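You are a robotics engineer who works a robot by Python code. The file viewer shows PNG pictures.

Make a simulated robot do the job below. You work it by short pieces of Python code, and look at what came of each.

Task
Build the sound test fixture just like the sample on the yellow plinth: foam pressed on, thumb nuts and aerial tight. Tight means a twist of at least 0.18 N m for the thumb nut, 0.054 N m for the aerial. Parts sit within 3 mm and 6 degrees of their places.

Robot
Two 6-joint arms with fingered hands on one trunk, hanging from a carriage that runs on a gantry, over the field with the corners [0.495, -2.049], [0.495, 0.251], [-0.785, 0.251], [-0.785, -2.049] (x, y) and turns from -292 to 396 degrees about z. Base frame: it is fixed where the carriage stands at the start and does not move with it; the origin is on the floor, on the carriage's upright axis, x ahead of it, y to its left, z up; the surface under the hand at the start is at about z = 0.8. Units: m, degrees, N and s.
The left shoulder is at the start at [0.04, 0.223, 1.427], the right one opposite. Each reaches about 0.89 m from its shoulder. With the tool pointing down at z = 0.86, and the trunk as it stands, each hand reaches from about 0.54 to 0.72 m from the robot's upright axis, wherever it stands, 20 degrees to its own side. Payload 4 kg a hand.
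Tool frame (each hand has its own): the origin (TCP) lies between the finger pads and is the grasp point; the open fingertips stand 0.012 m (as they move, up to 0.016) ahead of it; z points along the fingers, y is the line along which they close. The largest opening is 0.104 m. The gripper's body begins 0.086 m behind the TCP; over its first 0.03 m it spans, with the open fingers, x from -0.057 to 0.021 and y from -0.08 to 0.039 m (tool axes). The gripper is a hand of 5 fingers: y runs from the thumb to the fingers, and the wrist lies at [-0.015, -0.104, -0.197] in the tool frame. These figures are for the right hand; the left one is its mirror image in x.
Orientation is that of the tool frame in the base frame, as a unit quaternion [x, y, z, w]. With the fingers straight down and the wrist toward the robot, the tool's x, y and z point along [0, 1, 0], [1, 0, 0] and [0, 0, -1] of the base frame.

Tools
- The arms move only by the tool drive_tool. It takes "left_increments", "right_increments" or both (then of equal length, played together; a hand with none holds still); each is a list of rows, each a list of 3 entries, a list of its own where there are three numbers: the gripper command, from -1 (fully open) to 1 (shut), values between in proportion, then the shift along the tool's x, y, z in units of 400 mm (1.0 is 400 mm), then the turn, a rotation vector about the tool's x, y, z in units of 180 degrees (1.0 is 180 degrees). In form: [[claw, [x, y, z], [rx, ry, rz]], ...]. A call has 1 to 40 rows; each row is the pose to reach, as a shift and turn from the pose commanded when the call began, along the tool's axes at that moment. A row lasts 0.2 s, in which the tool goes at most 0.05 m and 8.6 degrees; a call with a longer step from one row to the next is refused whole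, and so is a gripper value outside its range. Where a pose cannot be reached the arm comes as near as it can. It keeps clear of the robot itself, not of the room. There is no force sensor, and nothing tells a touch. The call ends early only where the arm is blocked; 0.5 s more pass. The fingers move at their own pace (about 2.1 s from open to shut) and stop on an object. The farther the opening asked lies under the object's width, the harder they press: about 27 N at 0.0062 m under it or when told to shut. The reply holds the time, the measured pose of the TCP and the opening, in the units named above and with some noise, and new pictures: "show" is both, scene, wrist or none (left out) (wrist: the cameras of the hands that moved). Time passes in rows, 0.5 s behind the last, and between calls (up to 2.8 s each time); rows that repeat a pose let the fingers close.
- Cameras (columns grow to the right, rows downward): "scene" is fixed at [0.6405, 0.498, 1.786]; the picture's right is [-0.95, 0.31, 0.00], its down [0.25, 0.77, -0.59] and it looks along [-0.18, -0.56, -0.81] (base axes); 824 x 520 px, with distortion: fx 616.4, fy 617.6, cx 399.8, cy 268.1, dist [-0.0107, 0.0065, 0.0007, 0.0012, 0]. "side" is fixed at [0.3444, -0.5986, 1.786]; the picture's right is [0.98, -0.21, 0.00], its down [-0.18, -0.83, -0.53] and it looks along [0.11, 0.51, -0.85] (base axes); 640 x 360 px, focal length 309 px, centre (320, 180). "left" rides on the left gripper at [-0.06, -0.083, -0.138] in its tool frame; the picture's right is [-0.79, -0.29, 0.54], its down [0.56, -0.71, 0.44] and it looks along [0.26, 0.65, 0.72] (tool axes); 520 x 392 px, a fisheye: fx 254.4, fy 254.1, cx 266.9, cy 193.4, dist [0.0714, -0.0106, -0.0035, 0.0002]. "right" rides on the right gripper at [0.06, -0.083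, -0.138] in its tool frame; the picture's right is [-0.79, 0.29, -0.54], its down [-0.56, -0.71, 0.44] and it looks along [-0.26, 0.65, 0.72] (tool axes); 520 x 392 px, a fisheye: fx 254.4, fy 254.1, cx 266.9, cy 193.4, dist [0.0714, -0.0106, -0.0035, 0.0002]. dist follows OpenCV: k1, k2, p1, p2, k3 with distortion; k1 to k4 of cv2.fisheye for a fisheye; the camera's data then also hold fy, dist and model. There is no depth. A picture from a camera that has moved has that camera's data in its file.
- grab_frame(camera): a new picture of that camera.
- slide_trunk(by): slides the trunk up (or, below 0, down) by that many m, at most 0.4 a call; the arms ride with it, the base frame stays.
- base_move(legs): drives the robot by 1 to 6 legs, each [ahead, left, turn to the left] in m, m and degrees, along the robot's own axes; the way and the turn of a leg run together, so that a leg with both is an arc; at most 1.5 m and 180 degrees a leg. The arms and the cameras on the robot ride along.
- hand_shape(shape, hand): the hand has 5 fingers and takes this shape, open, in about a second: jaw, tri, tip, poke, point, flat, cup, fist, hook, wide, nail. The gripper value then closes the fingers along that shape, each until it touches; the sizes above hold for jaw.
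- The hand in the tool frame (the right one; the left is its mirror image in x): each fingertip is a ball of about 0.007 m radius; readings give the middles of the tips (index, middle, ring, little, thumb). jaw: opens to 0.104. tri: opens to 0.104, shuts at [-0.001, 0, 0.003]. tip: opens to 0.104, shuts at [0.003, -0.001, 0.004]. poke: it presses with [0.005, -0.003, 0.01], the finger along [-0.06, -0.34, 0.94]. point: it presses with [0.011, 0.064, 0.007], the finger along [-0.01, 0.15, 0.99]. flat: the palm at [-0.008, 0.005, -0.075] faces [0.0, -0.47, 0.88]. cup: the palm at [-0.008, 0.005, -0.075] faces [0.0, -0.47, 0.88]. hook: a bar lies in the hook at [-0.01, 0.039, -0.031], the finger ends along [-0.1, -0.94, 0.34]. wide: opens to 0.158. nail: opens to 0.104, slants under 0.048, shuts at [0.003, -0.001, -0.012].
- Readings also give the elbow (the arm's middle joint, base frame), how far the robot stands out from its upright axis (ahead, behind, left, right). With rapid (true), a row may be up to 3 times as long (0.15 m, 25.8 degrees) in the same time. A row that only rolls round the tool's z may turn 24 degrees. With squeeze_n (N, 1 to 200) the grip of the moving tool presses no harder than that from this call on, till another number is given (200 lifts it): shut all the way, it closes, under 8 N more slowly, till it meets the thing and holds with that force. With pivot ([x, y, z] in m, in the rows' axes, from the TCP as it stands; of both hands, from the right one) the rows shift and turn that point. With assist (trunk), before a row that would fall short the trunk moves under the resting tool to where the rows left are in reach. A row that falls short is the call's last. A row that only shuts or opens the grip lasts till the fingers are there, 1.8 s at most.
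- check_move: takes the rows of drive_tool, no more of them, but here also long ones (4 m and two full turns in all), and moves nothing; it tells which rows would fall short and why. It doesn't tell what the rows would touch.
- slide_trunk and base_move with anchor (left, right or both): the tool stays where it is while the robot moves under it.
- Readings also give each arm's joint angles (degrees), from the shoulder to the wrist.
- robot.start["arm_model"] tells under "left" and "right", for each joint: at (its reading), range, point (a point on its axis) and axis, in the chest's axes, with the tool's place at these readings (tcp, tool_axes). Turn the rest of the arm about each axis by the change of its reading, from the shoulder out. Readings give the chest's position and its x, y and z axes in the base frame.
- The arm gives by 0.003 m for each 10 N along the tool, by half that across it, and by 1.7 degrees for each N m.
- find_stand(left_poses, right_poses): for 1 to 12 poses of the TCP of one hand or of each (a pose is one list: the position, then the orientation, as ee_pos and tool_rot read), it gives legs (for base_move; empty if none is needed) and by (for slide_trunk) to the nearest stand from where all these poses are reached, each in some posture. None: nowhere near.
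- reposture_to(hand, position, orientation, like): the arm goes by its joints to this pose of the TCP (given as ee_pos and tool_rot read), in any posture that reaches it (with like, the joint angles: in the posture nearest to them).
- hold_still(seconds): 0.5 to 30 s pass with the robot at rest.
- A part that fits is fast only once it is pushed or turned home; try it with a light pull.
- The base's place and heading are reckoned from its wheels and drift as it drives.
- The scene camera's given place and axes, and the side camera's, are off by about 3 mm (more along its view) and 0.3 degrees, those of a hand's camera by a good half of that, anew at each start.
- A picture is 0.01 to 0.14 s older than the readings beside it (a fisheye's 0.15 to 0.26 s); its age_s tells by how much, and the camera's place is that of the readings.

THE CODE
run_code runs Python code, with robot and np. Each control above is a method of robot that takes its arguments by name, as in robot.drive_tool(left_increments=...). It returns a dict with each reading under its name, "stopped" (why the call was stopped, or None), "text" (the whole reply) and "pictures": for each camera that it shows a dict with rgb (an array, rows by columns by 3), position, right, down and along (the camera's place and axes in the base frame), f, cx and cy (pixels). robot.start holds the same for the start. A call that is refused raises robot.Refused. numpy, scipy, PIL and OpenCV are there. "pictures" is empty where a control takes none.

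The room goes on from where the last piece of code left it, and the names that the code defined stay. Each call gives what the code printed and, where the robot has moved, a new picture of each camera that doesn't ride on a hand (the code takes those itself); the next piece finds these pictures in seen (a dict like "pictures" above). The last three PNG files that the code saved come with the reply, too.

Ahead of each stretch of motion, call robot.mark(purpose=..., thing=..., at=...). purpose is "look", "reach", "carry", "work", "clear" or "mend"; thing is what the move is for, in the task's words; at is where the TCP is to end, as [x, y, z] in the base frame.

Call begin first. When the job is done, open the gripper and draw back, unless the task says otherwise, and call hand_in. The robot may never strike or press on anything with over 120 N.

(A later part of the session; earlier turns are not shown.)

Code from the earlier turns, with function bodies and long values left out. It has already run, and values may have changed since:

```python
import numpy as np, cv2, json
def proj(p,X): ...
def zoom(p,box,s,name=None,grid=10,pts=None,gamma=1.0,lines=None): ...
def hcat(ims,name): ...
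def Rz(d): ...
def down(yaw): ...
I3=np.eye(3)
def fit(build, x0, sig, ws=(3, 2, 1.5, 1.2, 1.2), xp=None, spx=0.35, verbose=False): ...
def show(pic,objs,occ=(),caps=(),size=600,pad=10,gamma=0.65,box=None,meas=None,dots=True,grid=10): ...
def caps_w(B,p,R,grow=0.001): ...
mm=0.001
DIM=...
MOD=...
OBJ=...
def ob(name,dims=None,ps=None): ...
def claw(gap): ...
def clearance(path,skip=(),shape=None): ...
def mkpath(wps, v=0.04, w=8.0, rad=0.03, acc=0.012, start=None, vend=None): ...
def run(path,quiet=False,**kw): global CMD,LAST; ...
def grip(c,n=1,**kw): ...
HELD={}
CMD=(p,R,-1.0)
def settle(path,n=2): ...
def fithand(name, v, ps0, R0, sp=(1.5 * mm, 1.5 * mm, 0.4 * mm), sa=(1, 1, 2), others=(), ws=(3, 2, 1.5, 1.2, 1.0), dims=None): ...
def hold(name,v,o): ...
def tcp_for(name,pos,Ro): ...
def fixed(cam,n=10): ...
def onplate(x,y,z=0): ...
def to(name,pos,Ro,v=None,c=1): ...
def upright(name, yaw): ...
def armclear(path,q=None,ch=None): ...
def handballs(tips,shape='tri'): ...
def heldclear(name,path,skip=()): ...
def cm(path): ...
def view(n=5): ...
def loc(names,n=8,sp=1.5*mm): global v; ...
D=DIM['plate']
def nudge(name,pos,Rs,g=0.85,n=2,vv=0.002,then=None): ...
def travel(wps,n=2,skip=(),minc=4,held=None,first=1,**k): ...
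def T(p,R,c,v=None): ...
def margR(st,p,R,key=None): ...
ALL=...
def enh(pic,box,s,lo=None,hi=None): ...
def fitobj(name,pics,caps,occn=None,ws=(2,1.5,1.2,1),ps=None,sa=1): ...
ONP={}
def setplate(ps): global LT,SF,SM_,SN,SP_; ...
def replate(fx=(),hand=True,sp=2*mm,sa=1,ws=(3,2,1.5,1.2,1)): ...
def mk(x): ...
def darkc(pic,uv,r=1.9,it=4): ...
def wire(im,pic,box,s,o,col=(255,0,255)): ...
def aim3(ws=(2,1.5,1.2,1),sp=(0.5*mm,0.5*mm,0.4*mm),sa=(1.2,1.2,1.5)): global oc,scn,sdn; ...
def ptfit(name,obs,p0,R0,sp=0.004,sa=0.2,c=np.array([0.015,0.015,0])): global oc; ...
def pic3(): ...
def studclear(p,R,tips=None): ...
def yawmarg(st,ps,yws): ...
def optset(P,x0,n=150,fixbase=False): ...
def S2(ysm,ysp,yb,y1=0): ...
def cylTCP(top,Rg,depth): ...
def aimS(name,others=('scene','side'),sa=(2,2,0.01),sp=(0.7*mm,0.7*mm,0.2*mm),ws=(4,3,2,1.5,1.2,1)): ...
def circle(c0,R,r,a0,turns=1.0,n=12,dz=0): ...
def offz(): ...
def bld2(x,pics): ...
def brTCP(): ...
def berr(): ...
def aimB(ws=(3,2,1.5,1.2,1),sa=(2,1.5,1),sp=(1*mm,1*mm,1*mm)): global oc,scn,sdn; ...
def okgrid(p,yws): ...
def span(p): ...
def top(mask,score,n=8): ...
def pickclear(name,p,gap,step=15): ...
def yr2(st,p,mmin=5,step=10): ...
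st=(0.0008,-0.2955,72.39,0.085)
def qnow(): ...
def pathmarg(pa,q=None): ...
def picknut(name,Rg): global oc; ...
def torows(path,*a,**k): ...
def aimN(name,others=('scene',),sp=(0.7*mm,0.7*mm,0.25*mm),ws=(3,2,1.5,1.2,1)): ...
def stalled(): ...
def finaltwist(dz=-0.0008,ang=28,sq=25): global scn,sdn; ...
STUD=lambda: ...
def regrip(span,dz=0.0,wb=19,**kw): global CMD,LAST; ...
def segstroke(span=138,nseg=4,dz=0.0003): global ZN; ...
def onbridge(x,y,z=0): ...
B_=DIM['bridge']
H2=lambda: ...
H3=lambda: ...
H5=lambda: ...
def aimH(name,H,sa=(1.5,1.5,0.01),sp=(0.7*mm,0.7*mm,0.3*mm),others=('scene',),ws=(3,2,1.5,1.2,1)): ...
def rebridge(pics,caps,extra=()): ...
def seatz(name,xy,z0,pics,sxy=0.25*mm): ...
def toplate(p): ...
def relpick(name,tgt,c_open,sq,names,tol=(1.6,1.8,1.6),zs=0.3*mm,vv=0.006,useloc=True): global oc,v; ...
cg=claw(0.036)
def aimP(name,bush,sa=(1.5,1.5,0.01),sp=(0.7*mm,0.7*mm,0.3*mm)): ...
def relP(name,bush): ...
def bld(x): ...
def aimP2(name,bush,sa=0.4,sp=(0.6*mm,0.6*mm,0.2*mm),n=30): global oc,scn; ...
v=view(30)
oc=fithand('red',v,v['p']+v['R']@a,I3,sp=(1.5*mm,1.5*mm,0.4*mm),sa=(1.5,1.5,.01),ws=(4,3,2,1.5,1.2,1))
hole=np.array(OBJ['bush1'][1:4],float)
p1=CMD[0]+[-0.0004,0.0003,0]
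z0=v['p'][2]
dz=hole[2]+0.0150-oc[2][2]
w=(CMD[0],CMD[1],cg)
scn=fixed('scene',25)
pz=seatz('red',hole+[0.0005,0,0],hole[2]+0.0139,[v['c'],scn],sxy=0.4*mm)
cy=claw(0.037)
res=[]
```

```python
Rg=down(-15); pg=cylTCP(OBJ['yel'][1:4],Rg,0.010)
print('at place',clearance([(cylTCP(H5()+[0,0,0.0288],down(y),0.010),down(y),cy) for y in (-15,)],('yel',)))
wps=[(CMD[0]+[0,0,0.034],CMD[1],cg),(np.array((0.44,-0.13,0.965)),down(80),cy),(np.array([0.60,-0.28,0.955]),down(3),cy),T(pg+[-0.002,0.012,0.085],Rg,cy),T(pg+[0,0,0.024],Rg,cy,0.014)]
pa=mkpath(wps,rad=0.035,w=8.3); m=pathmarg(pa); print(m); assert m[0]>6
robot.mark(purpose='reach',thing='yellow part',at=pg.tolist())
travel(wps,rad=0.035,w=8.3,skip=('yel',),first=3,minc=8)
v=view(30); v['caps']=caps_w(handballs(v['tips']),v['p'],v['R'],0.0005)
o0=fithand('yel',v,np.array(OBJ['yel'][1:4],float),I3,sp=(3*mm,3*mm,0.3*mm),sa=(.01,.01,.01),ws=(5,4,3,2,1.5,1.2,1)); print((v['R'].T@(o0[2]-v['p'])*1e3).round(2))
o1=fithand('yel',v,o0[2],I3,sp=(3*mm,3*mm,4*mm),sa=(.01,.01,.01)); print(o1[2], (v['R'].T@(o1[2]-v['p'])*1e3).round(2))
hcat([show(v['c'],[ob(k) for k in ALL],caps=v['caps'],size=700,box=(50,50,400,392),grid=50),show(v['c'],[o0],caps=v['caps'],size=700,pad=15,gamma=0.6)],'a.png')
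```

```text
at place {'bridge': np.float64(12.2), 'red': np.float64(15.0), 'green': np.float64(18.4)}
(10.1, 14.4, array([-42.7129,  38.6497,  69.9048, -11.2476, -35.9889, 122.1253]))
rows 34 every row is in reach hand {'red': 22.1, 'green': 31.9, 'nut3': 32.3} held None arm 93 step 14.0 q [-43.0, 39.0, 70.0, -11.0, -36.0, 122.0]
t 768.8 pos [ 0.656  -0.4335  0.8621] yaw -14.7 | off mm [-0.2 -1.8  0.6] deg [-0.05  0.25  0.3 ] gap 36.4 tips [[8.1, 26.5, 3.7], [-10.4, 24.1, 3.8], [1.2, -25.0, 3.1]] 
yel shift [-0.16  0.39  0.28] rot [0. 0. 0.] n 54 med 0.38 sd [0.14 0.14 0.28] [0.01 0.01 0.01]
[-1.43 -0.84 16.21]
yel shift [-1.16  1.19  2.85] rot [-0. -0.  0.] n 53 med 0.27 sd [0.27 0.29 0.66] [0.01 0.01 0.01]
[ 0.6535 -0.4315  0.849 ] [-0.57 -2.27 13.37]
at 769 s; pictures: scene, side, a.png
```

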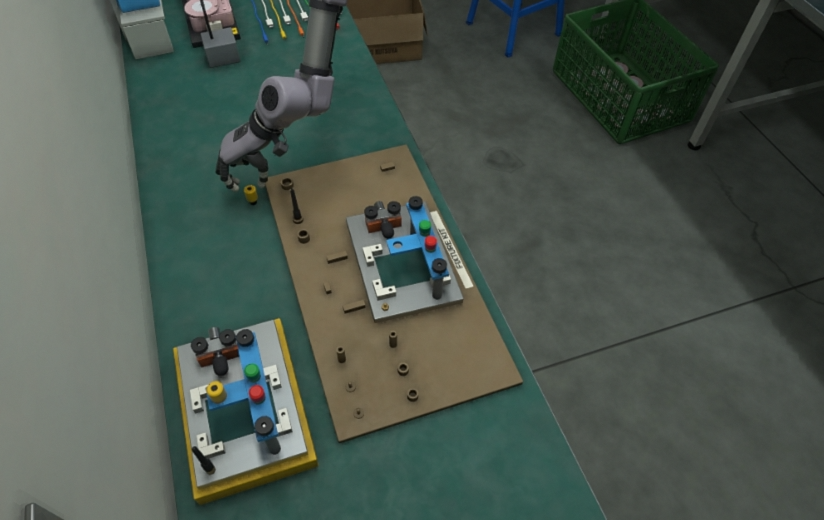

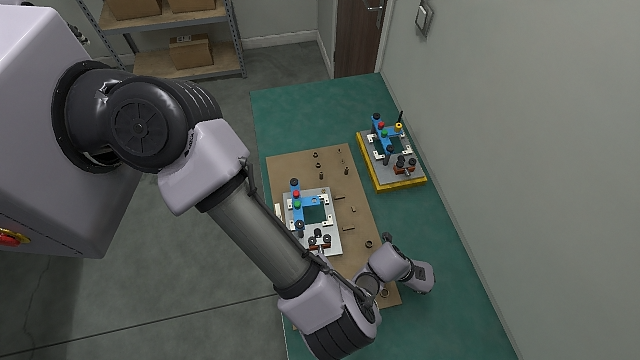

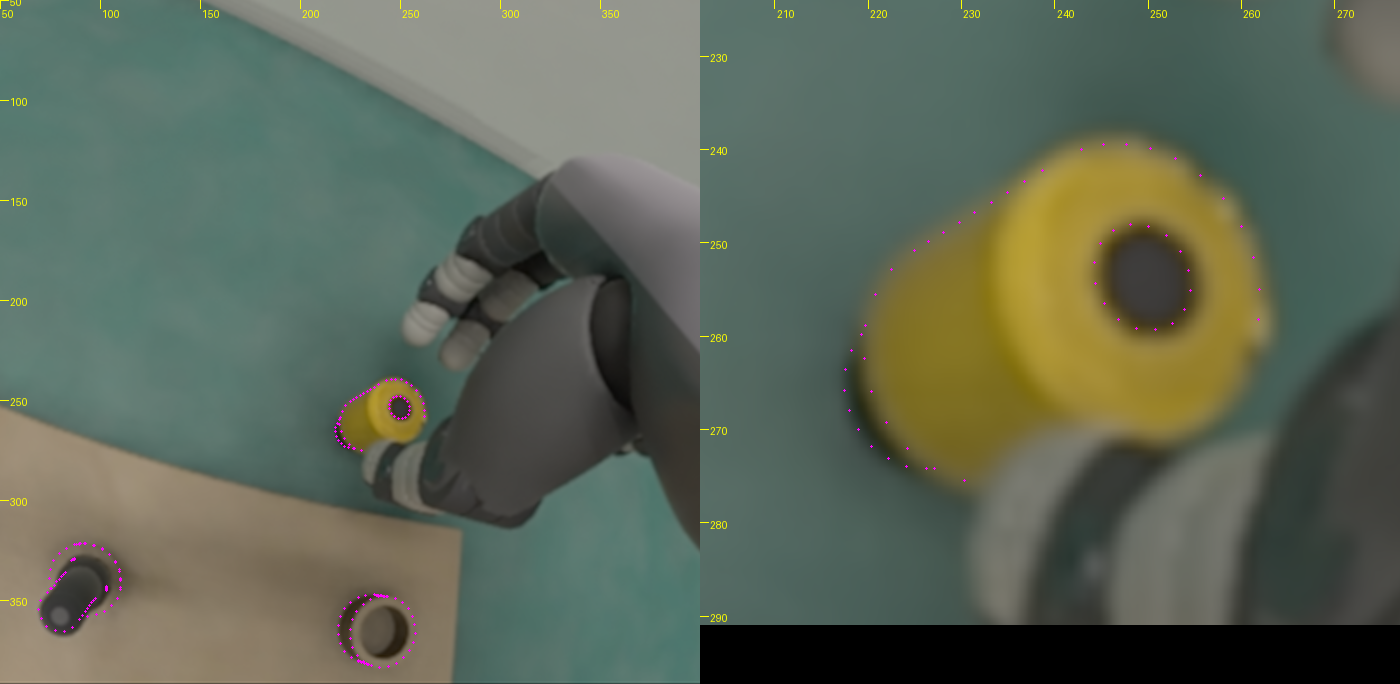

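```python
rel=np.array([-1.25,-1.15,15.6])*mm; tgt=np.array([-1.2,-0.6,-6.5])*mm
run(settle(mkpath([(CMD[0]+v['R']@(rel-tgt),CMD[1],cy)],v=0.007,acc=0.005),2),quiet=True)
v=view(30); v['caps']=caps_w(handballs(v['tips']),v['p'],v['R'],0.0005)
o=fithand('yel',v,v['p']+v['R']@tgt,I3,sp=(2*mm,2*mm,0.4*mm),sa=(.01,.01,.01),ws=(5,4,3,2,1.5,1.2,1)); a=v['R'].T@(o[2]-v['p']); print('in tool',(a*1e3).round(2))
assert abs(a[0]-tgt[0])<0.002 and abs(a[1]-tgt[1])<0.0022
grip(1,n=3,squeeze_n=10); v=view(30); v['caps']=caps_w(handballs(v['tips']),v['p'],v['R'],0.0005)
oc=fithand('yel',v,v['p']+v['R']@a,I3,sp=(1.5*mm,1.5*mm,0.3*mm),sa=(1.5,1.5,.01),ws=(4,3,2,1.5,1.2,1)); hold('yel',v,oc)
scn=fixed('scene',30)
hcat([show(v['c'],[oc],caps=v['caps'],size=700,pad=15,gamma=0.6),show(scn,[oc],caps=v['caps'],size=600,pad=12,gamma=0.6)],'a.png')
```

```text
yel shift [-0.68 -0.17 -0.05] rot [-0. -0.  0.] n 49 med 0.30 sd [0.17 0.18 0.34] [0.01 0.01 0.01]
in tool [-1.54 -1.21 -6.45]
t 771.8 pos [ 0.6543 -0.4322  0.8396] yaw -14.7 | off mm [-1.3 -0.7  0.2] deg [0.02 0.16 0.3 ] gap 15.8 tips [[6.9, 13.9, 4.4], [-10.1, 17.5, 4.0], [-1.0, -16.5, 3.0]] 
yel shift [ 0.66 -1.18  0.03] rot [-0.5  -0.27 -0.  ] n 40 med 0.33 sd [0.19 0.2  0.29] [0.3  0.34 0.01]
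 in hand [-2.51 -0.27 -6.48] axis [ 0.0066 -0.0107 -0.9999]
at 772 s; pictures: scene, side, a.png
```

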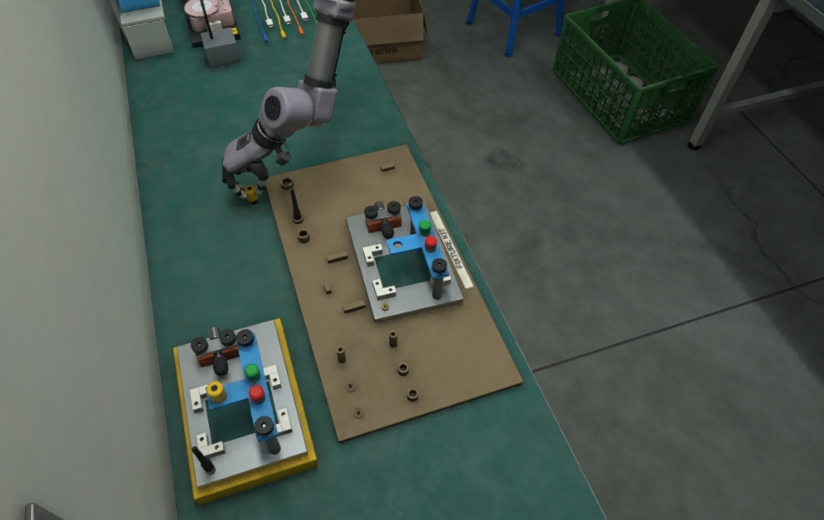

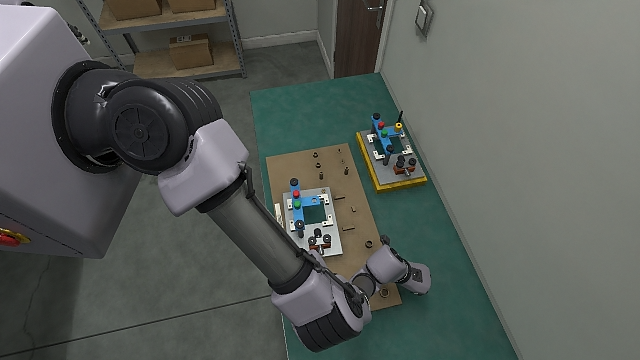

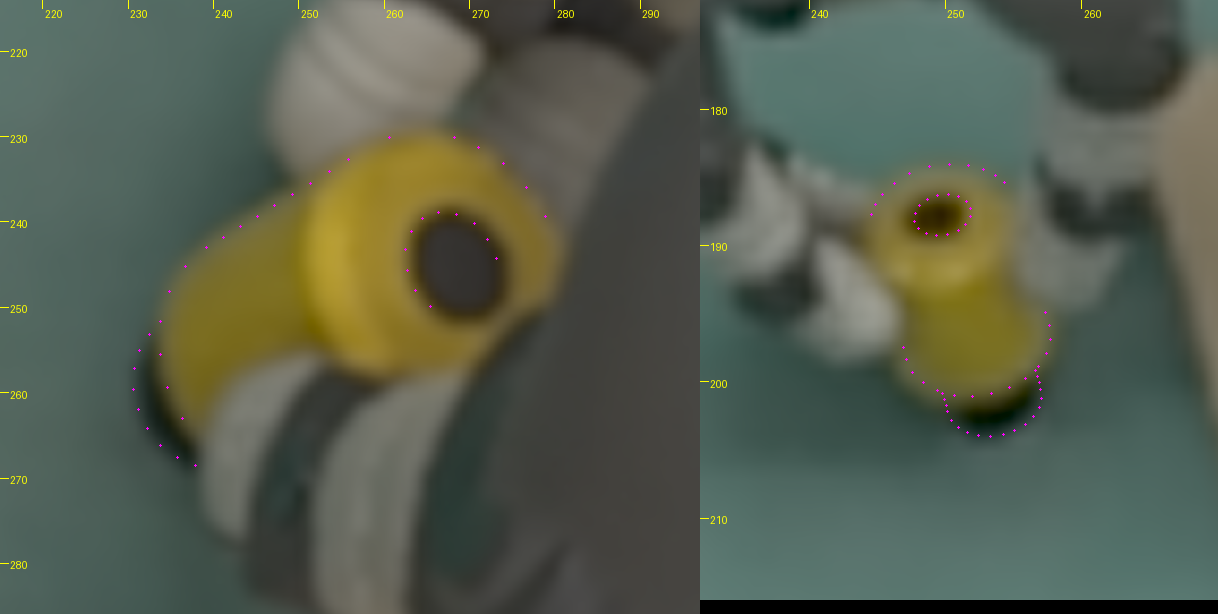

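```python
scn=fixed('scene',30); sdn=fixed('side',30); setplate(replate((scn,sdn),hand=False,ws=(4,3,2,1.5,1.2,1)))
bb=rebridge([scn],v['caps'])
HY=DIM['yel']['H']; hole=H5(); Y0=-12; Rs=upright('yel',Y0); OFFP=np.array([1.2,-0.8,-1.8])*mm; OFFR=I3
hv=to('yel',hole+[0,0,HY+0.007],Rs)
wps=[(CMD[0]+[0,0.003,0.085],CMD[1],1),(np.array([0.585,-0.29,0.968]),hv[1],1),(hv[0]+[0.012,-0.012,0.014],hv[1],1),(hv[0]+[0,0,0.008],hv[1],1),hv+(0.008,)]
pa=mkpath(wps,rad=0.035,w=8.3); hc=heldclear('yel',pa[2:-3]); print(len(pa),pathmarg(pa),cm(pa)[:60],clearance(pa[2:]),hc)
m=pathmarg(pa); assert m[0]>4 and m[1]<22 and min(hc.values())>8
robot.mark(purpose='carry',thing='yellow part',at=tcp_for('yel',hole+[0,0,0.0288],Rs)[0].tolist())
travel(wps,rad=0.035,w=8.3,held='yel',first=2,minc=5)
aimH('yel',HY,sp=(1*mm,1*mm,0.8*mm))
```

```text
plate moved [0.19 0.1 ] yaw -0.03 sd [0.04 0.05] 0.029 n 1421 med 0.21
bridge shift [-0.06  0.3  -0.01] -0.56 143 0.23
16 (8.4, 8.7, array([-21.6276,  -2.5928, 105.0454, -39.0793, -80.6677,  89.1133])) every row is in reach {'bridge': np.float64(29.6), 'red': np.float64(29.9), 'green': np.float64(31.0)} {'bridge': 19.2, 'aer': 29.6, 'stat': 54.7}
rows 18 every row is in reach hand {'bridge': 29.6, 'red': 29.9, 'green': 31.0} held {'bridge': 5.2, 'aer': 29.6, 'green': 35.1} arm 81 step 9.0 q [-22.0, -3.0, 105.0, -39.0, -81.0, 89.0]
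t 775.6 pos [ 0.426  -0.1422  0.9544] yaw -12.2 | off mm [-0.4  0.8 -0. ] deg [-0.25  0.27 -0.18] gap 15.6 tips [[6.9, 13.9, 4.4], [-10.0, 16.6, 4.0], [-0.9, -15.5, 2.8]] 
relocal tcp shift [ 0.59 -1.2  -0.55] [ 0.14  0.05 -0.  ] n 817 med 0.30
true [ 0.4256 -0.1415  0.9547] yaw -12.30 OFF [ 2.2 -2.3 -0.3] [ 0.14 -0.43  0.3 ]
yel shift [0.3  0.03 0.36] rot [ 0.3   2.25 -0.  ] n 96 med 0.20 sd [0.13 0.15 0.22] [0.24 0.29 0.01]
 in hand [-2.42  0.02 -6.85] axis [ 0.0099  0.0288 -0.9995]
 part - seat mm [-0.62  1.55  5.84] rot [ 0.15  2.68 -0.29]
 lower end - hole mm [-2.6   1.67  5.89]
at 776 s; pictures: scene, side, a.png
```

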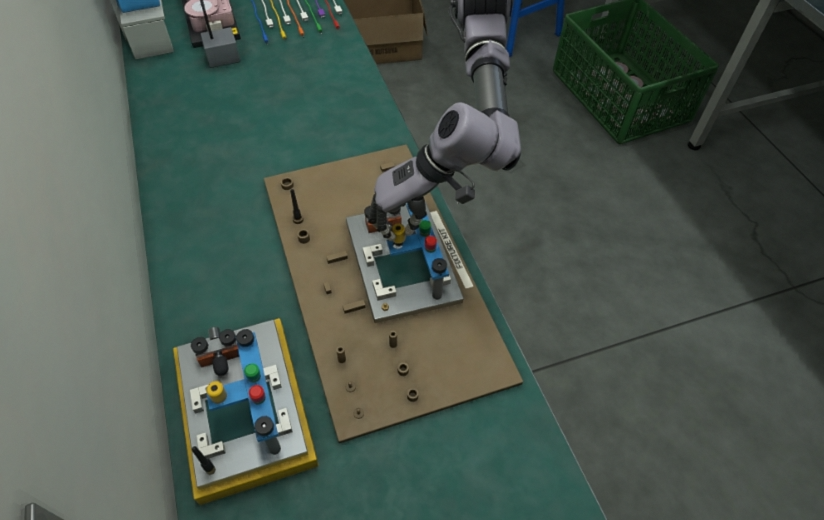

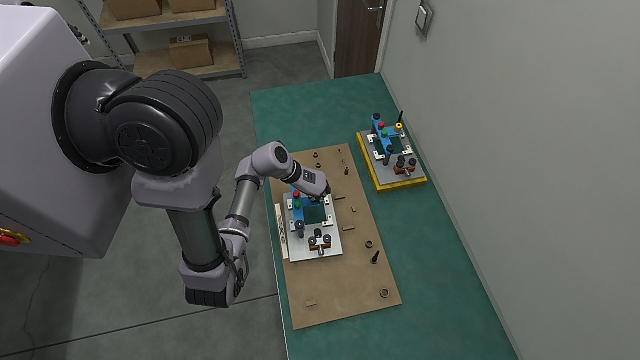

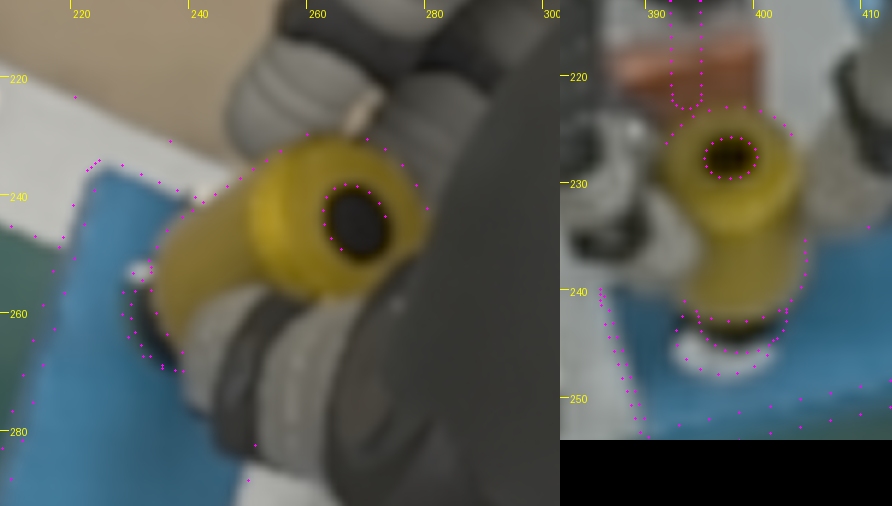

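```python
Rs=upright('yel',Y0); nudge('yel',hole+[-0.0001,0.0002,HY+0.004],Rs,g=1.0,n=2); aimH('yel',HY,sa=(1,1,0.01),sp=(0.7*mm,0.7*mm,0.5*mm))
def holefit(x0,y0,r0,pics,occ):
    b=OBJ['bridge']
    for q in pics:
        x,inf=fit(lambda x:[(q,[([dict(k='circ',x=x0+x[0],y=y0+x[1],z=0.0,r=r0)],Rz(b[4]),np.array(b[1:4],float))],occ,v['caps'])],np.zeros(2),[1*mm]*2,(2,1.5,1.2,1)); print(' hole',(x*1e3).round(2),inf['n'],(inf['sd']*1e3).round(2))
holefit(B_['x5'],B_['y5'],B_['r5'],(v['c'],scn),[oc])
hcat([show(v['c'],[oc,ob('bridge')],caps=v['caps'],size=700,box=(215,225,285,285),gamma=0.6),show(scn,[oc,ob('bridge')],caps=v['caps'],size=650,box=(383,222,413,254),gamma=0.6)],'a.png')
```

```text
t 776.5 pos [ 0.4262 -0.1445  0.9521] yaw -11.8 | off mm [-1.1 -0.1 -0.5] deg [ 0.12  0.48 -0.06] gap 15.7 tips [[6.9, 13.9, 4.4], [-10.0, 16.6, 4.0], [-0.3, -16.4, 2.9]] 
relocal tcp shift [-0.22 -1.41 -0.86] [-0.05  0.11 -0.06] n 807 med 0.31
true [ 0.4259 -0.1432  0.9524] yaw -11.82 OFF [ 2.7 -2.   0.2] [-0.3 -0.4  0.1]
yel shift [-0.02  0.15 -0.54] rot [ 0.02 -0.31 -0.  ] n 98 med 0.22 sd [0.14 0.15 0.2 ] [0.27 0.29 0.01]
 in hand [-2.29 -0.05 -6.31] axis [ 0.0085  0.0235 -0.9997]
 part - seat mm [-0.69 -0.04  3.  ] rot [ 0.45 -0.34  0.2 ]
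 lower end - hole mm [-0.44  0.29  3.  ]
 hole [0.29 0.3 ] 5 [0.32 0.18]
 hole [0.7  1.05] 10 [0.38 0.38]
at 777 s; pictures: scene, side, a.png
```

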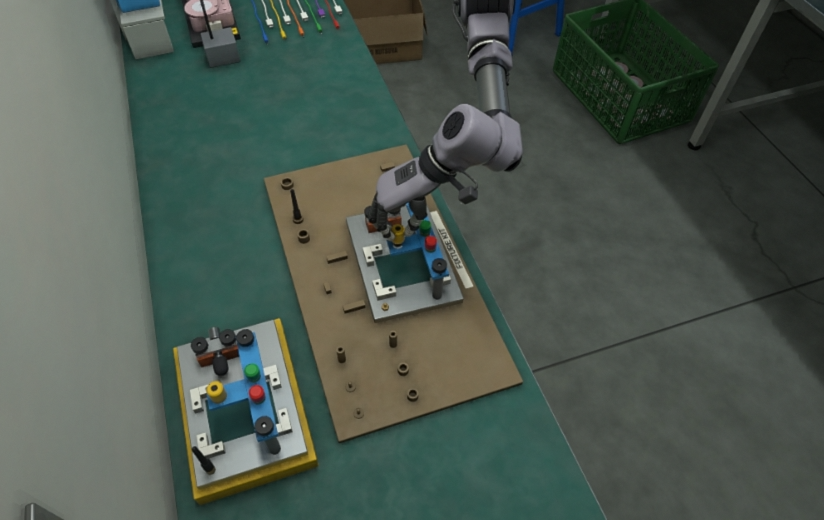

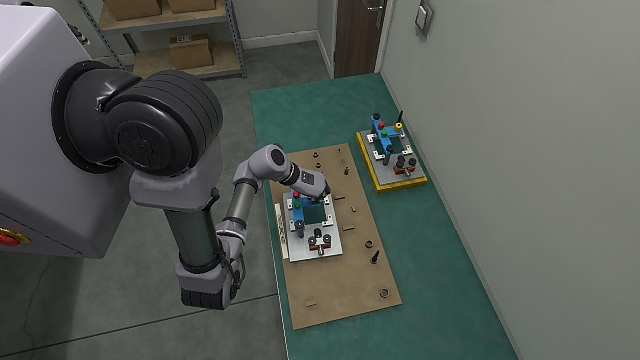

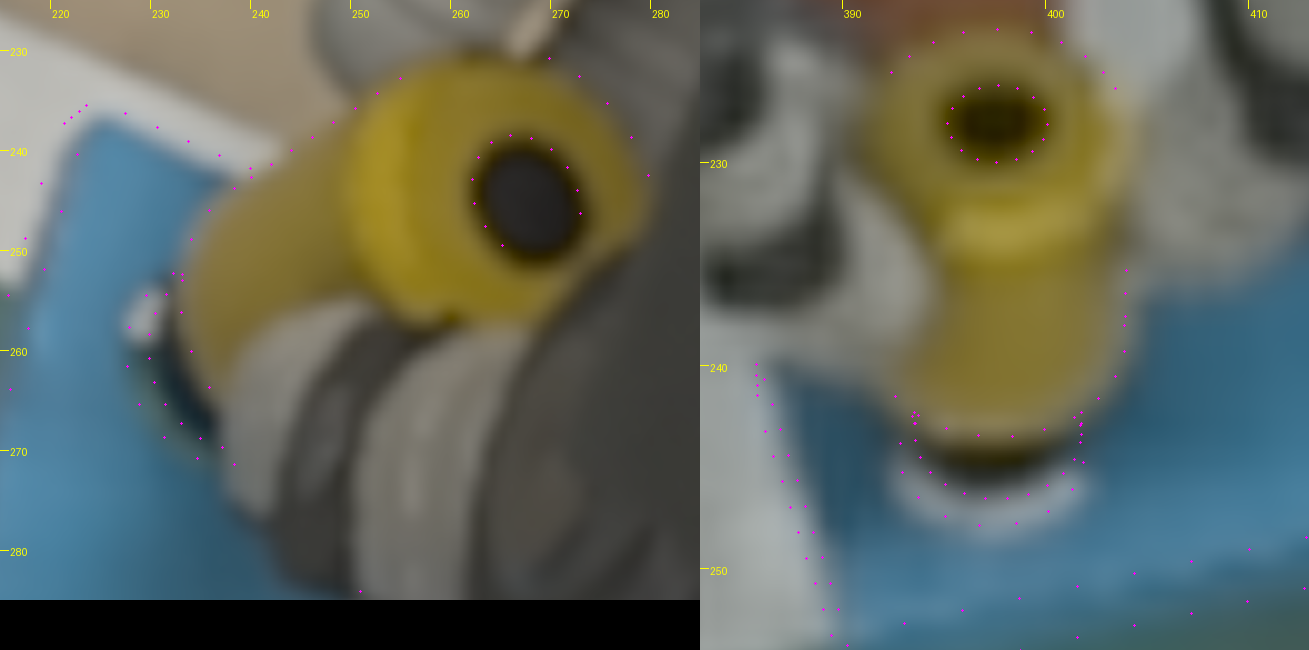

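```python
z0=v['p'][2]; p1=CMD[0]+[0.0004,-0.0002,-0.0003]
run(settle(mkpath([(p1,CMD[1],1),(p1+[0,0,-0.0052],CMD[1],1)],v=0.002,rad=0.0002),2)); aimH('yel',HY,sa=(1.5,1.5,0.01),sp=(0.7*mm,0.7*mm,0.5*mm)); print('went',(z0-v['p'][2])*1e3)
hcat([show(v['c'],[oc,ob('bridge')],caps=v['caps'],size=700,box=(215,225,285,285),gamma=0.6),show(scn,[oc,ob('bridge')],caps=v['caps'],size=650,box=(383,222,413,254),gamma=0.6)],'a.png')
```

```text
t 777.6 pos [ 0.4269 -0.1439  0.9476] yaw -11.7 | off mm [-0.8  0.7  0.5] deg [0.21 0.55 0.01] gap 15.4 tips [[6.9, 13.9, 4.4], [-10.0, 16.6, 4.0], [-0.3, -16.4, 2.9]] 
relocal tcp shift [ 1.02 -0.88 -1.42] [ 0.2  -0.02 -0.02] n 815 med 0.32
true [ 0.4274 -0.1433  0.9469] yaw -11.94 OFF [ 1.7 -2.1  0.2] [-0.1  -0.68  0.22]
yel shift [-0.37 -0.21  0.29] rot [ 1.41 -0.08  0.  ] n 72 med 0.23 sd [0.14 0.16 0.22] [0.41 0.45 0.01]
 in hand [-2.57 -0.36 -6.61] axis [-0.0159  0.0271 -0.9995]
 part - seat mm [ 0.44 -0.35 -2.22] rot [ 1.66 -0.14  0.08]
 lower end - hole mm [ 0.54  0.88 -2.2 ]
went 5.523016789533708
at 778 s; pictures: scene, side, a.png
```

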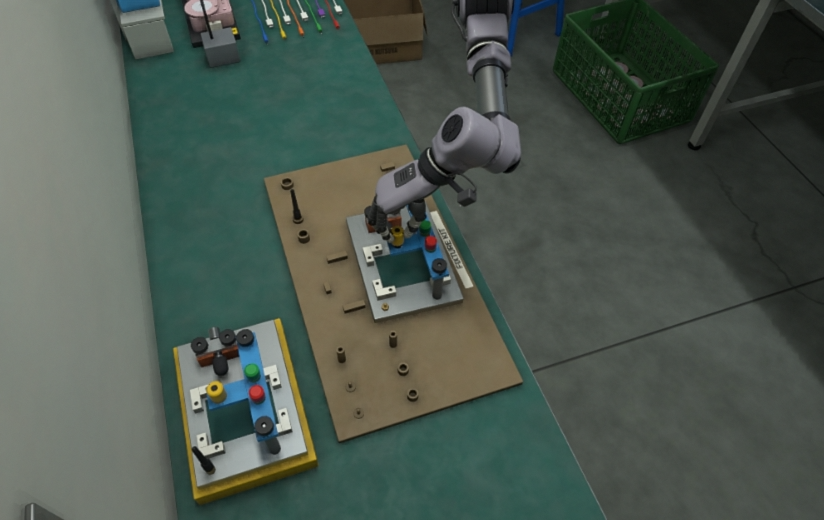

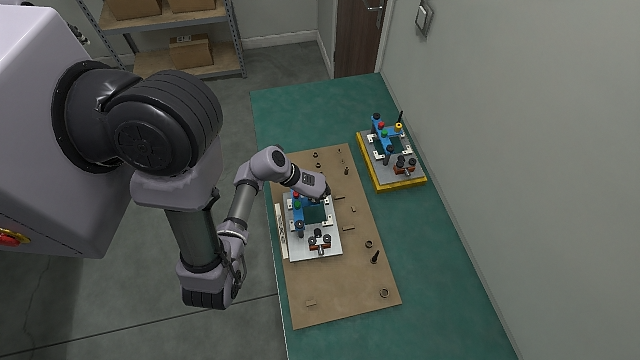

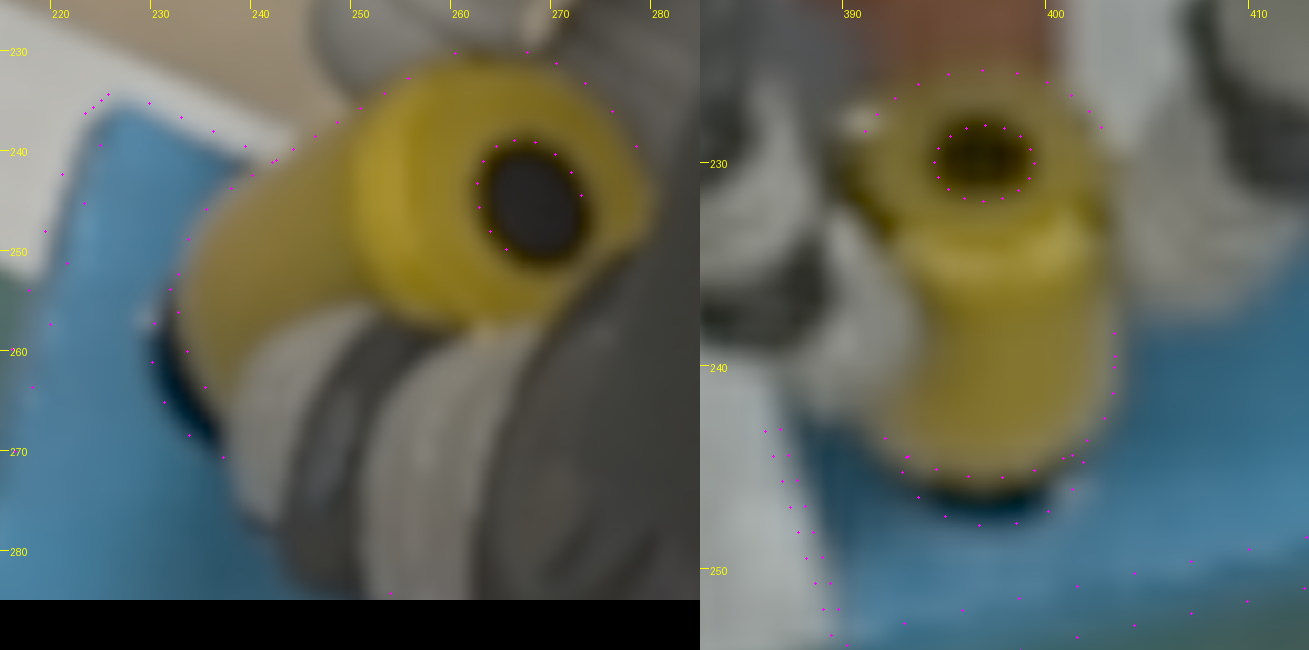

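```python
z0=v['p'][2]; dz=hole[2]+0.0288-oc[2][2]; print(dz)
run(settle(mkpath([(CMD[0]+[-0.0003,0.0003,dz],CMD[1],1)],v=0.003),2)); aimH('yel',HY,sa=(1.5,1.5,0.01),sp=(0.7*mm,0.7*mm,0.5*mm)); print('went',(z0-v['p'][2])*1e3,'top over bridge',(oc[2][2]-hole[2])*1e3)
hcat([show(v['c'],[oc,ob('bridge')],caps=v['caps'],size=700,box=(215,225,285,285),gamma=0.6),show(scn,[oc,ob('bridge')],caps=v['caps'],size=650,box=(383,222,413,254),gamma=0.6)],'a.png')
```

```text
-0.011285622482527846
t 778.9 pos [ 0.4261 -0.1434  0.9365] yaw -11.8 | off mm [-1.3  0.9  0.7] deg [ 0.12  0.48 -0.06] gap 15.4 tips [[6.9, 13.9, 4.4], [-10.0, 16.6, 4.0], [-0.3, -16.4, 2.9]] 
relocal tcp shift [ 0.02 -0.58 -1.59] [-0.03  0.16 -0.05] n 802 med 0.34
true [ 0.4258 -0.1437  0.9368] yaw -11.81 OFF [ 2.9 -1.4 -1. ] [-0.24 -0.46  0.09]
yel shift [ 0.06 -0.04 -0.02] rot [-1.04 -1.7  -0.  ] n 67 med 0.22 sd [0.14 0.15 0.22] [0.38 0.49 0.01]
 in hand [-2.59 -0.29 -6.59] axis [-0.0042 -0.0056 -1.    ]
 part - seat mm [ -1.1   -0.75 -12.38] rot [ 0.77 -2.07  0.24]
 lower end - hole mm [  0.42  -0.18 -12.34]
went 10.123944033043951 top over bridge 29.929345435205978
at 779 s; pictures: scene, side, a.png
```

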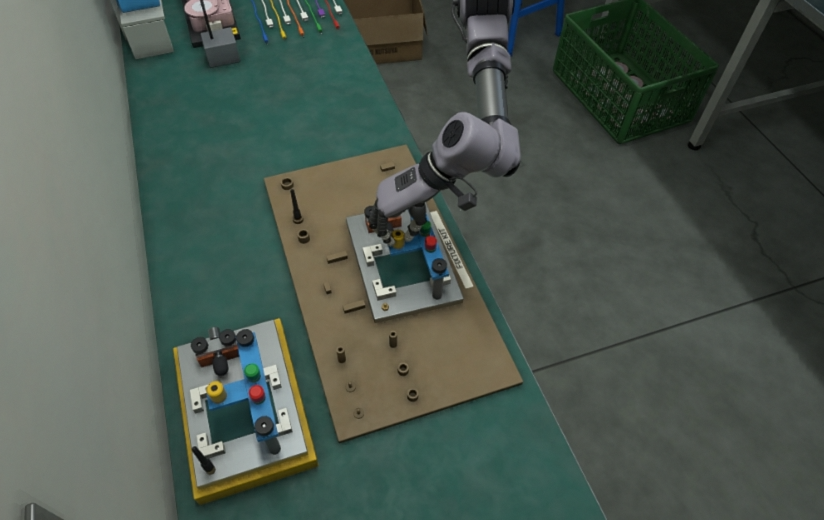

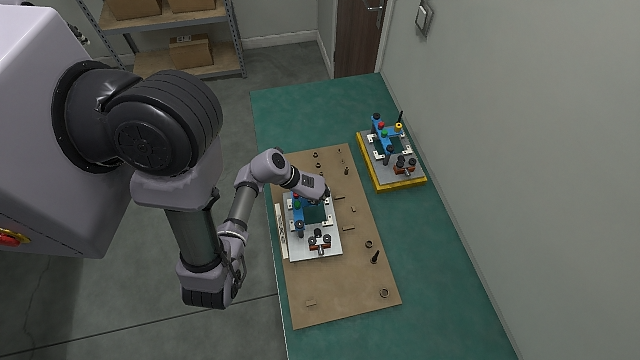

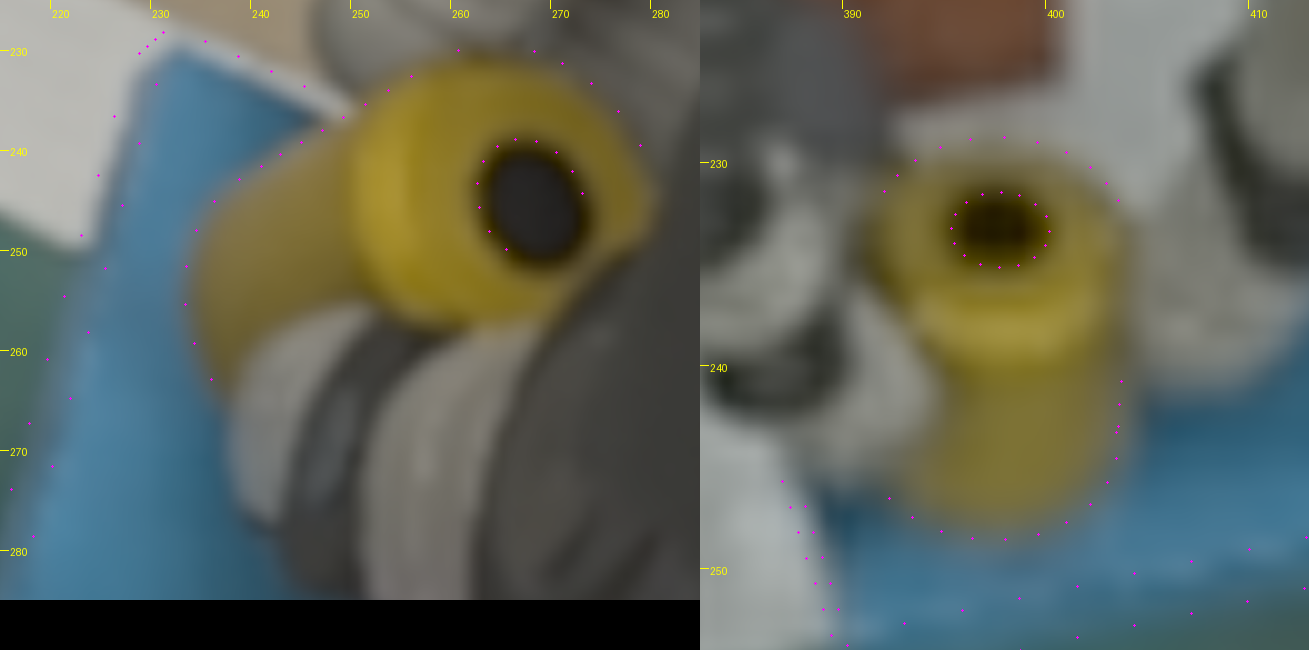

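```python
robot.mark(purpose='clear',thing='yellow part',at=(hole+[0,0,0.06]).tolist())
w=(CMD[0]+[0.0005,0.0003,-0.0005],CMD[1],cy); run([w,w],quiet=True)
HELD.pop('yel'); OBJ['yel'][1:4]=list(hole+[0,0,0.0288])
loc([k for k in ALL if k!='yel'],30); scn=fixed('scene',40); sdn=fixed('side',40)
seatz('yel',hole,hole[2]+0.0288,[v['c']],sxy=0.4*mm); pz=seatz('yel',hole,hole[2]+0.0288,[v['c'],scn],sxy=0.4*mm); OBJ['yel'][1:4]=list(pz)
ONP['yel']=(toplate(pz),0); setplate(OBJ['plate'][1:])
hcat([show(v['c'],[ob('yel'),ob('bridge')],caps=v['caps'],size=600,box=(215,215,295,285),gamma=0.6),show(scn,[ob('yel'),ob('bridge')],caps=v['caps'],size=550,box=(383,222,413,254),gamma=0.6)],'a.png')
sk=onplate(D['ax'],D['ay']); print(sk,proj(v['c'],sk[None]),proj(scn,sk[None]))
u0=proj(v['c'],sk[None])[0].astype(int)
hcat([zoom(v,(u0[0]-20,u0[1]-20,u0[0]+20,u0[1]+20),14,gamma=0.7),zoom(scn,(375,296,395,316),28,gamma=0.7),zoom(scn,(283,183,311,230),12,gamma=0.6)],'b.png')
print(OBJ['ringa'],DIM[OBJ['ringa'][0]],OBJ['aer'])
```

```text
relocal tcp shift [ 0.97 -0.86 -0.57] [-0.    0.1   0.05] n 803 med 0.34
true [ 0.4272 -0.1434  0.9358] yaw -11.91 OFF [ 2.  -1.4 -0.5] [-0.2  -0.59  0.19]
yel top over bridge 29.24 sd 0.45 xy [0.11 0.19] n 39 med 0.24
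yel top over bridge 28.40 sd 0.21 xy [ 0.63 -0.28] n 77 med 0.28
[ 0.4737 -0.0753  0.8307] [[155.7923 212.6686]] [[384.8519 307.6695]]
['ringa', np.float64(0.5757540963330644), np.float64(-0.34578830607589756), np.float64(0.8210007651298409), np.float64(0.001082092220280577)] {'h': np.float64(0.006764966619026223), 'r': np.float64(0.011213914035475595)} ['aer', np.float64(0.5758631413389326), np.float64(-0.34574807359342374), np.float64(0.9036725200796852), np.float64(-8.213527900512408e-05)]
at 781 s; pictures: scene, side, a.png, b.png
```

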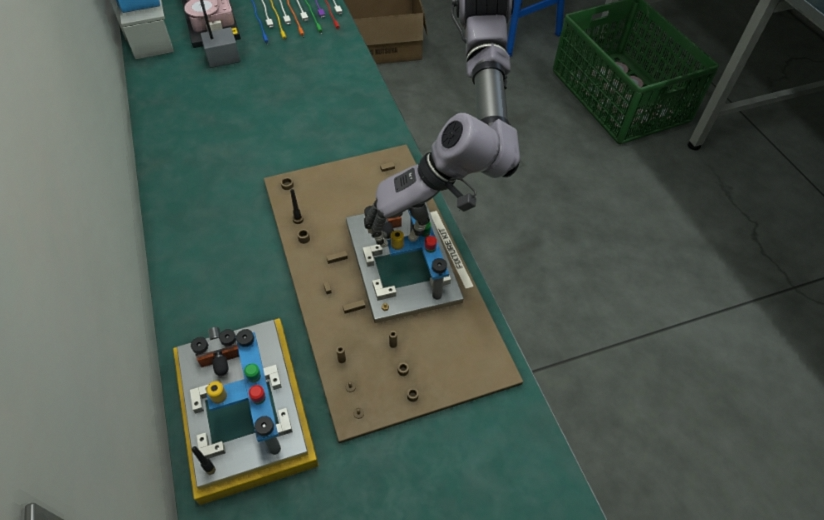

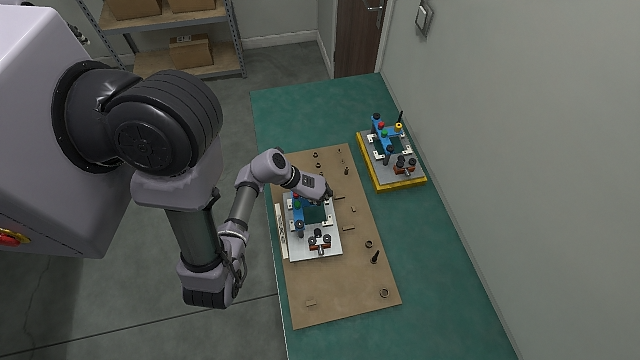

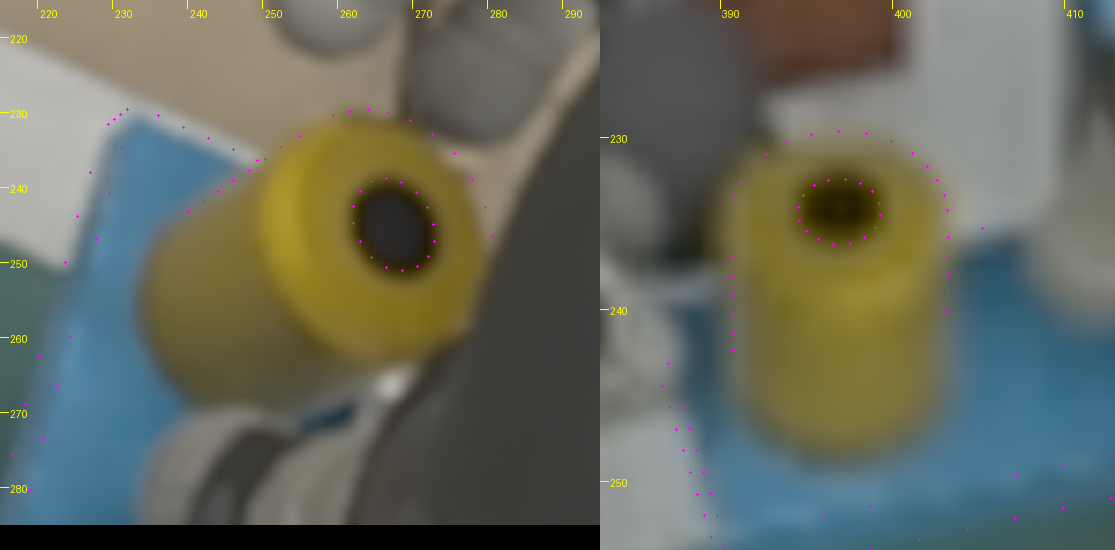

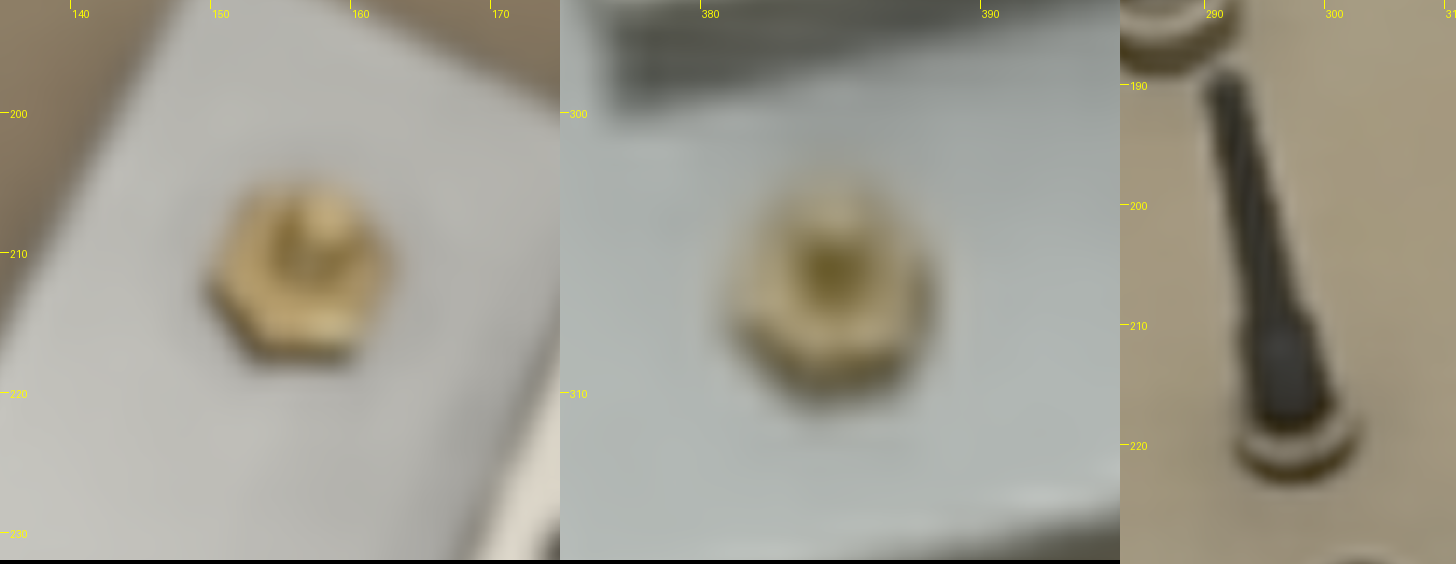

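```python
def tri2(pa,ua,pb,ub):
    from scipy.optimize import least_squares
    f=lambda X:np.r_[proj(pa,X[None])[0]-ua,proj(pb,X[None])[0]-ub]
    r=least_squares(f,sk+[0,0,0.008],x_scale=1e-3); return r.x,r.fun
for nm,ua,ub in (('stud top',(158.1,207.3),(384.85,303.5)),('hex top',(156.7,211.0),(384.75,306.5))):
    X,f=tri2(v['c'],ua,scn,ub); print(nm,((X-sk)*1e3).round(1),f.round(2))
print([{a:(np.round(np.array(b,float)*1e3,1).tolist() if not isinstance(b,str) else b) for a,b in p.items()} for p in MOD['plate'](D) if p['k']=='cyl'][-3:])
ca=claw(0.027); OFFP=np.array([1.5,-1.0,-1.0])*mm; OFFR=I3
for yw in range(-90,231,15):
    R=down(yw); p=sk+[0,0,0.0275]-R@np.array([-0.0015,-0.001,0])
    c=clearance([(p,R,ca)],('aer',)); print(yw,{k:float(x) for k,x in c.items()},round(margR(st,p,R),0))
```

```text
stud top [-0.4  0.2 13.9] [ 0.06 -0.02  0.1   0.07]
hex top [ 0.1 -0.1  4. ] [-0.02  0.01 -0.04 -0.03]
[{'k': 'cyl', 'x': -6.8, 'y': -84.6, 'z0': 0.0, 'z1': 44.9, 'r': 2.8, 'r1': 2.8, 'e': 'sbt', 'solid': 1000.0, 'n': 12000.0, 'ns': 12000.0}, {'k': 'cyl', 'x': 39.2, 'y': -84.6, 'z0': 0.0, 'z1': 44.9, 'r': 2.8, 'r1': 2.8, 'e': 'sbt', 'solid': 1000.0, 'n': 12000.0, 'ns': 12000.0}, {'k': 'cyl', 'x': 60.1, 'y': 107.4, 'z0': 0.0, 'z1': 5.0, 'r': 6.7, 'r1': 6.7, 'e': 'sb', 'solid': 1000.0}]
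-90 {'L2': 1.5, 'plate': 10.9, 'bridge': 15.2} -148.0
-75 {'L2': 1.5, 'bridge': 12.7, 'yel': 12.9} 15.0
-60 {'L2': 1.5, 'bridge': 5.2, 'yel': 11.3} 13.0
-45 {'L2': 1.5, 'bridge': 4.0, 'yel': 15.9} 12.0
-30 {'L2': 2.8, 'bridge': 11.4, 'plate': 16.3} 12.0
-15 {'L2': 6.7, 'bridge': 13.0, 'plate': 16.3} 12.0
0 {'L2': 11.4, 'plate': 16.3, 'bridge': 17.6} 13.0
15 {'L2': 9.9, 'plate': 16.3, 'bridge': 26.7} 15.0
30 {'L2': 6.1, 'plate': 15.1, 'bridge': 25.3} 18.0
45 {'L2': 3.7, 'plate': 12.8, 'bridge': 19.9} 21.0
60 {'L2': 2.6, 'plate': 12.1, 'bridge': 18.4} 23.0
75 {'L2': 2.4, 'plate': 13.0, 'bridge': 19.7} 23.0
90 {'L2': 2.4, 'plate': 15.5, 'bridge': 23.5} 28.0
105 {'L2': 2.4, 'plate': 16.5, 'tube2': 26.7} 35.0
120 {'L2': 2.6, 'plate': 16.5, 'tube2': 29.3} 39.0
135 {'L2': 4.0, 'plate': 16.5, 'stat': 33.0} 39.0
150 {'L2': 7.4, 'plate': 16.3, 'stat': 33.0} 38.0
165 {'L2': 10.2, 'plate': 16.3, 'stat': 33.0} 30.0
180 {'L2': 5.6, 'plate': 14.8, 'bridge': 30.7} 23.0
195 {'L2': 2.7, 'plate': 11.7, 'bridge': 25.1} 18.0
210 {'L2': 1.7, 'plate': 10.5, 'bridge': 20.7} 15.0
225 {'L2': 1.7, 'plate': 11.1, 'bridge': 20.7} 7.0
at 781 s; pictures: none, as the robot has not moved
```

```python
ca=claw(0.030); OFFP=np.array([1.8,-1.2,-1.0])*mm; OFFR=I3
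A_=DIM['aer']; Rg=down(0); top=np.array(OBJ['aer'][1:4],float); tgtA=np.array([-1.5,-1.0,-0.0645e3])*mm
pg=top-Rg@tgtA; print(pg,clearance([(pg,Rg,ca)]),clearance([(pg,Rg,claw(0.008))],()))
wps=[(CMD[0]+[0,0,0.034],CMD[1],cy),(np.array([0.52,-0.27,0.965]),down(-5),ca),T(pg+[0,0,0.10],Rg,ca),T(pg+[0,0,0.07],Rg,ca,0.02),T(pg+[0,0,0.013],Rg,ca,0.014)]
pa=mkpath(wps,rad=0.02,w=8.3); m=pathmarg(pa); print(len(pa),m,clearance([(p-OFFP,R,c) for p,R,c in pa[3:]]),clearance(pa[:4])); assert m[0]>5
robot.mark(purpose='reach',thing='aerial',at=pg.tolist())
travel(wps,rad=0.02,w=8.3,first=3,minc=4)
loc([k for k in ALL if k!='aer'],30); scn=fixed('scene',30)
o0=fithand('aer',v,top,I3,sp=(2*mm,2*mm,0.3*mm),sa=(.5,.5,.01),ws=(4,3,2,1.5,1.2,1)); print((v['R'].T@(o0[2]-v['p'])*1e3).round(2))
hcat([show(v['c'],[o0]+[ob(k) for k in ALL if k!='aer'],caps=v['caps'],size=750,box=(150,150,380,380),grid=20),show(scn,[o0,ob('ringa')],caps=v['caps'],size=650,box=(265,165,330,230),gamma=0.6)],'a.png')
```

```text
[ 0.5769 -0.3442  0.8392] {'aer': np.float64(7.2), 'ringa': np.float64(11.2), 'stat': np.float64(14.0)} {'aer': np.float64(-3.5), 'ringa': np.float64(7.4), 'stat': np.float64(14.0)}
16 (7.5, 8.7, array([-40.5981,  29.2213,  79.674 , -24.475 , -39.3037, 111.7227])) {'aer': np.float64(10.4), 'ringa': np.float64(22.4), 'stat': np.float64(27.0)} {'yel': np.float64(6.5), 'red': np.float64(17.9), 'bridge': np.float64(19.0)}
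rows 18 every row is in reach hand {'aer': 8.6, 'ringa': 21.8, 'stat': 26.0} held None arm 78 step 9.0 q [-41.0, 29.0, 80.0, -24.0, -39.0, 112.0]
t 784.2 pos [ 0.5745 -0.344   0.8521] yaw -0.1 | off mm [-2.7  0.9  0.9] deg [-0.08  0.24 -0.08] gap 31.1 tips [[7.0, 21.6, 4.6], [-10.3, 21.9, 4.0], [-0.7, -23.3, 3.0]] 
relocal tcp shift [ 0.28  0.55 -0.6 ] [ 0.01 -0.11  0.16] n 113 med 0.28
true [ 0.5752 -0.3424  0.8511] yaw -0.17 OFF [ 3.5 -3.   0.1] [ 0.27 -0.31  0.17]
aer shift [-0.29  0.57 -0.02] rot [-0.02  0.08 -0.  ] n 17 med 0.15 sd [1.28 1.04 0.3 ] [0.33 0.43 0.01]
[ -3.     0.13 -52.53]
at 784 s; pictures: scene, side, a.png
```

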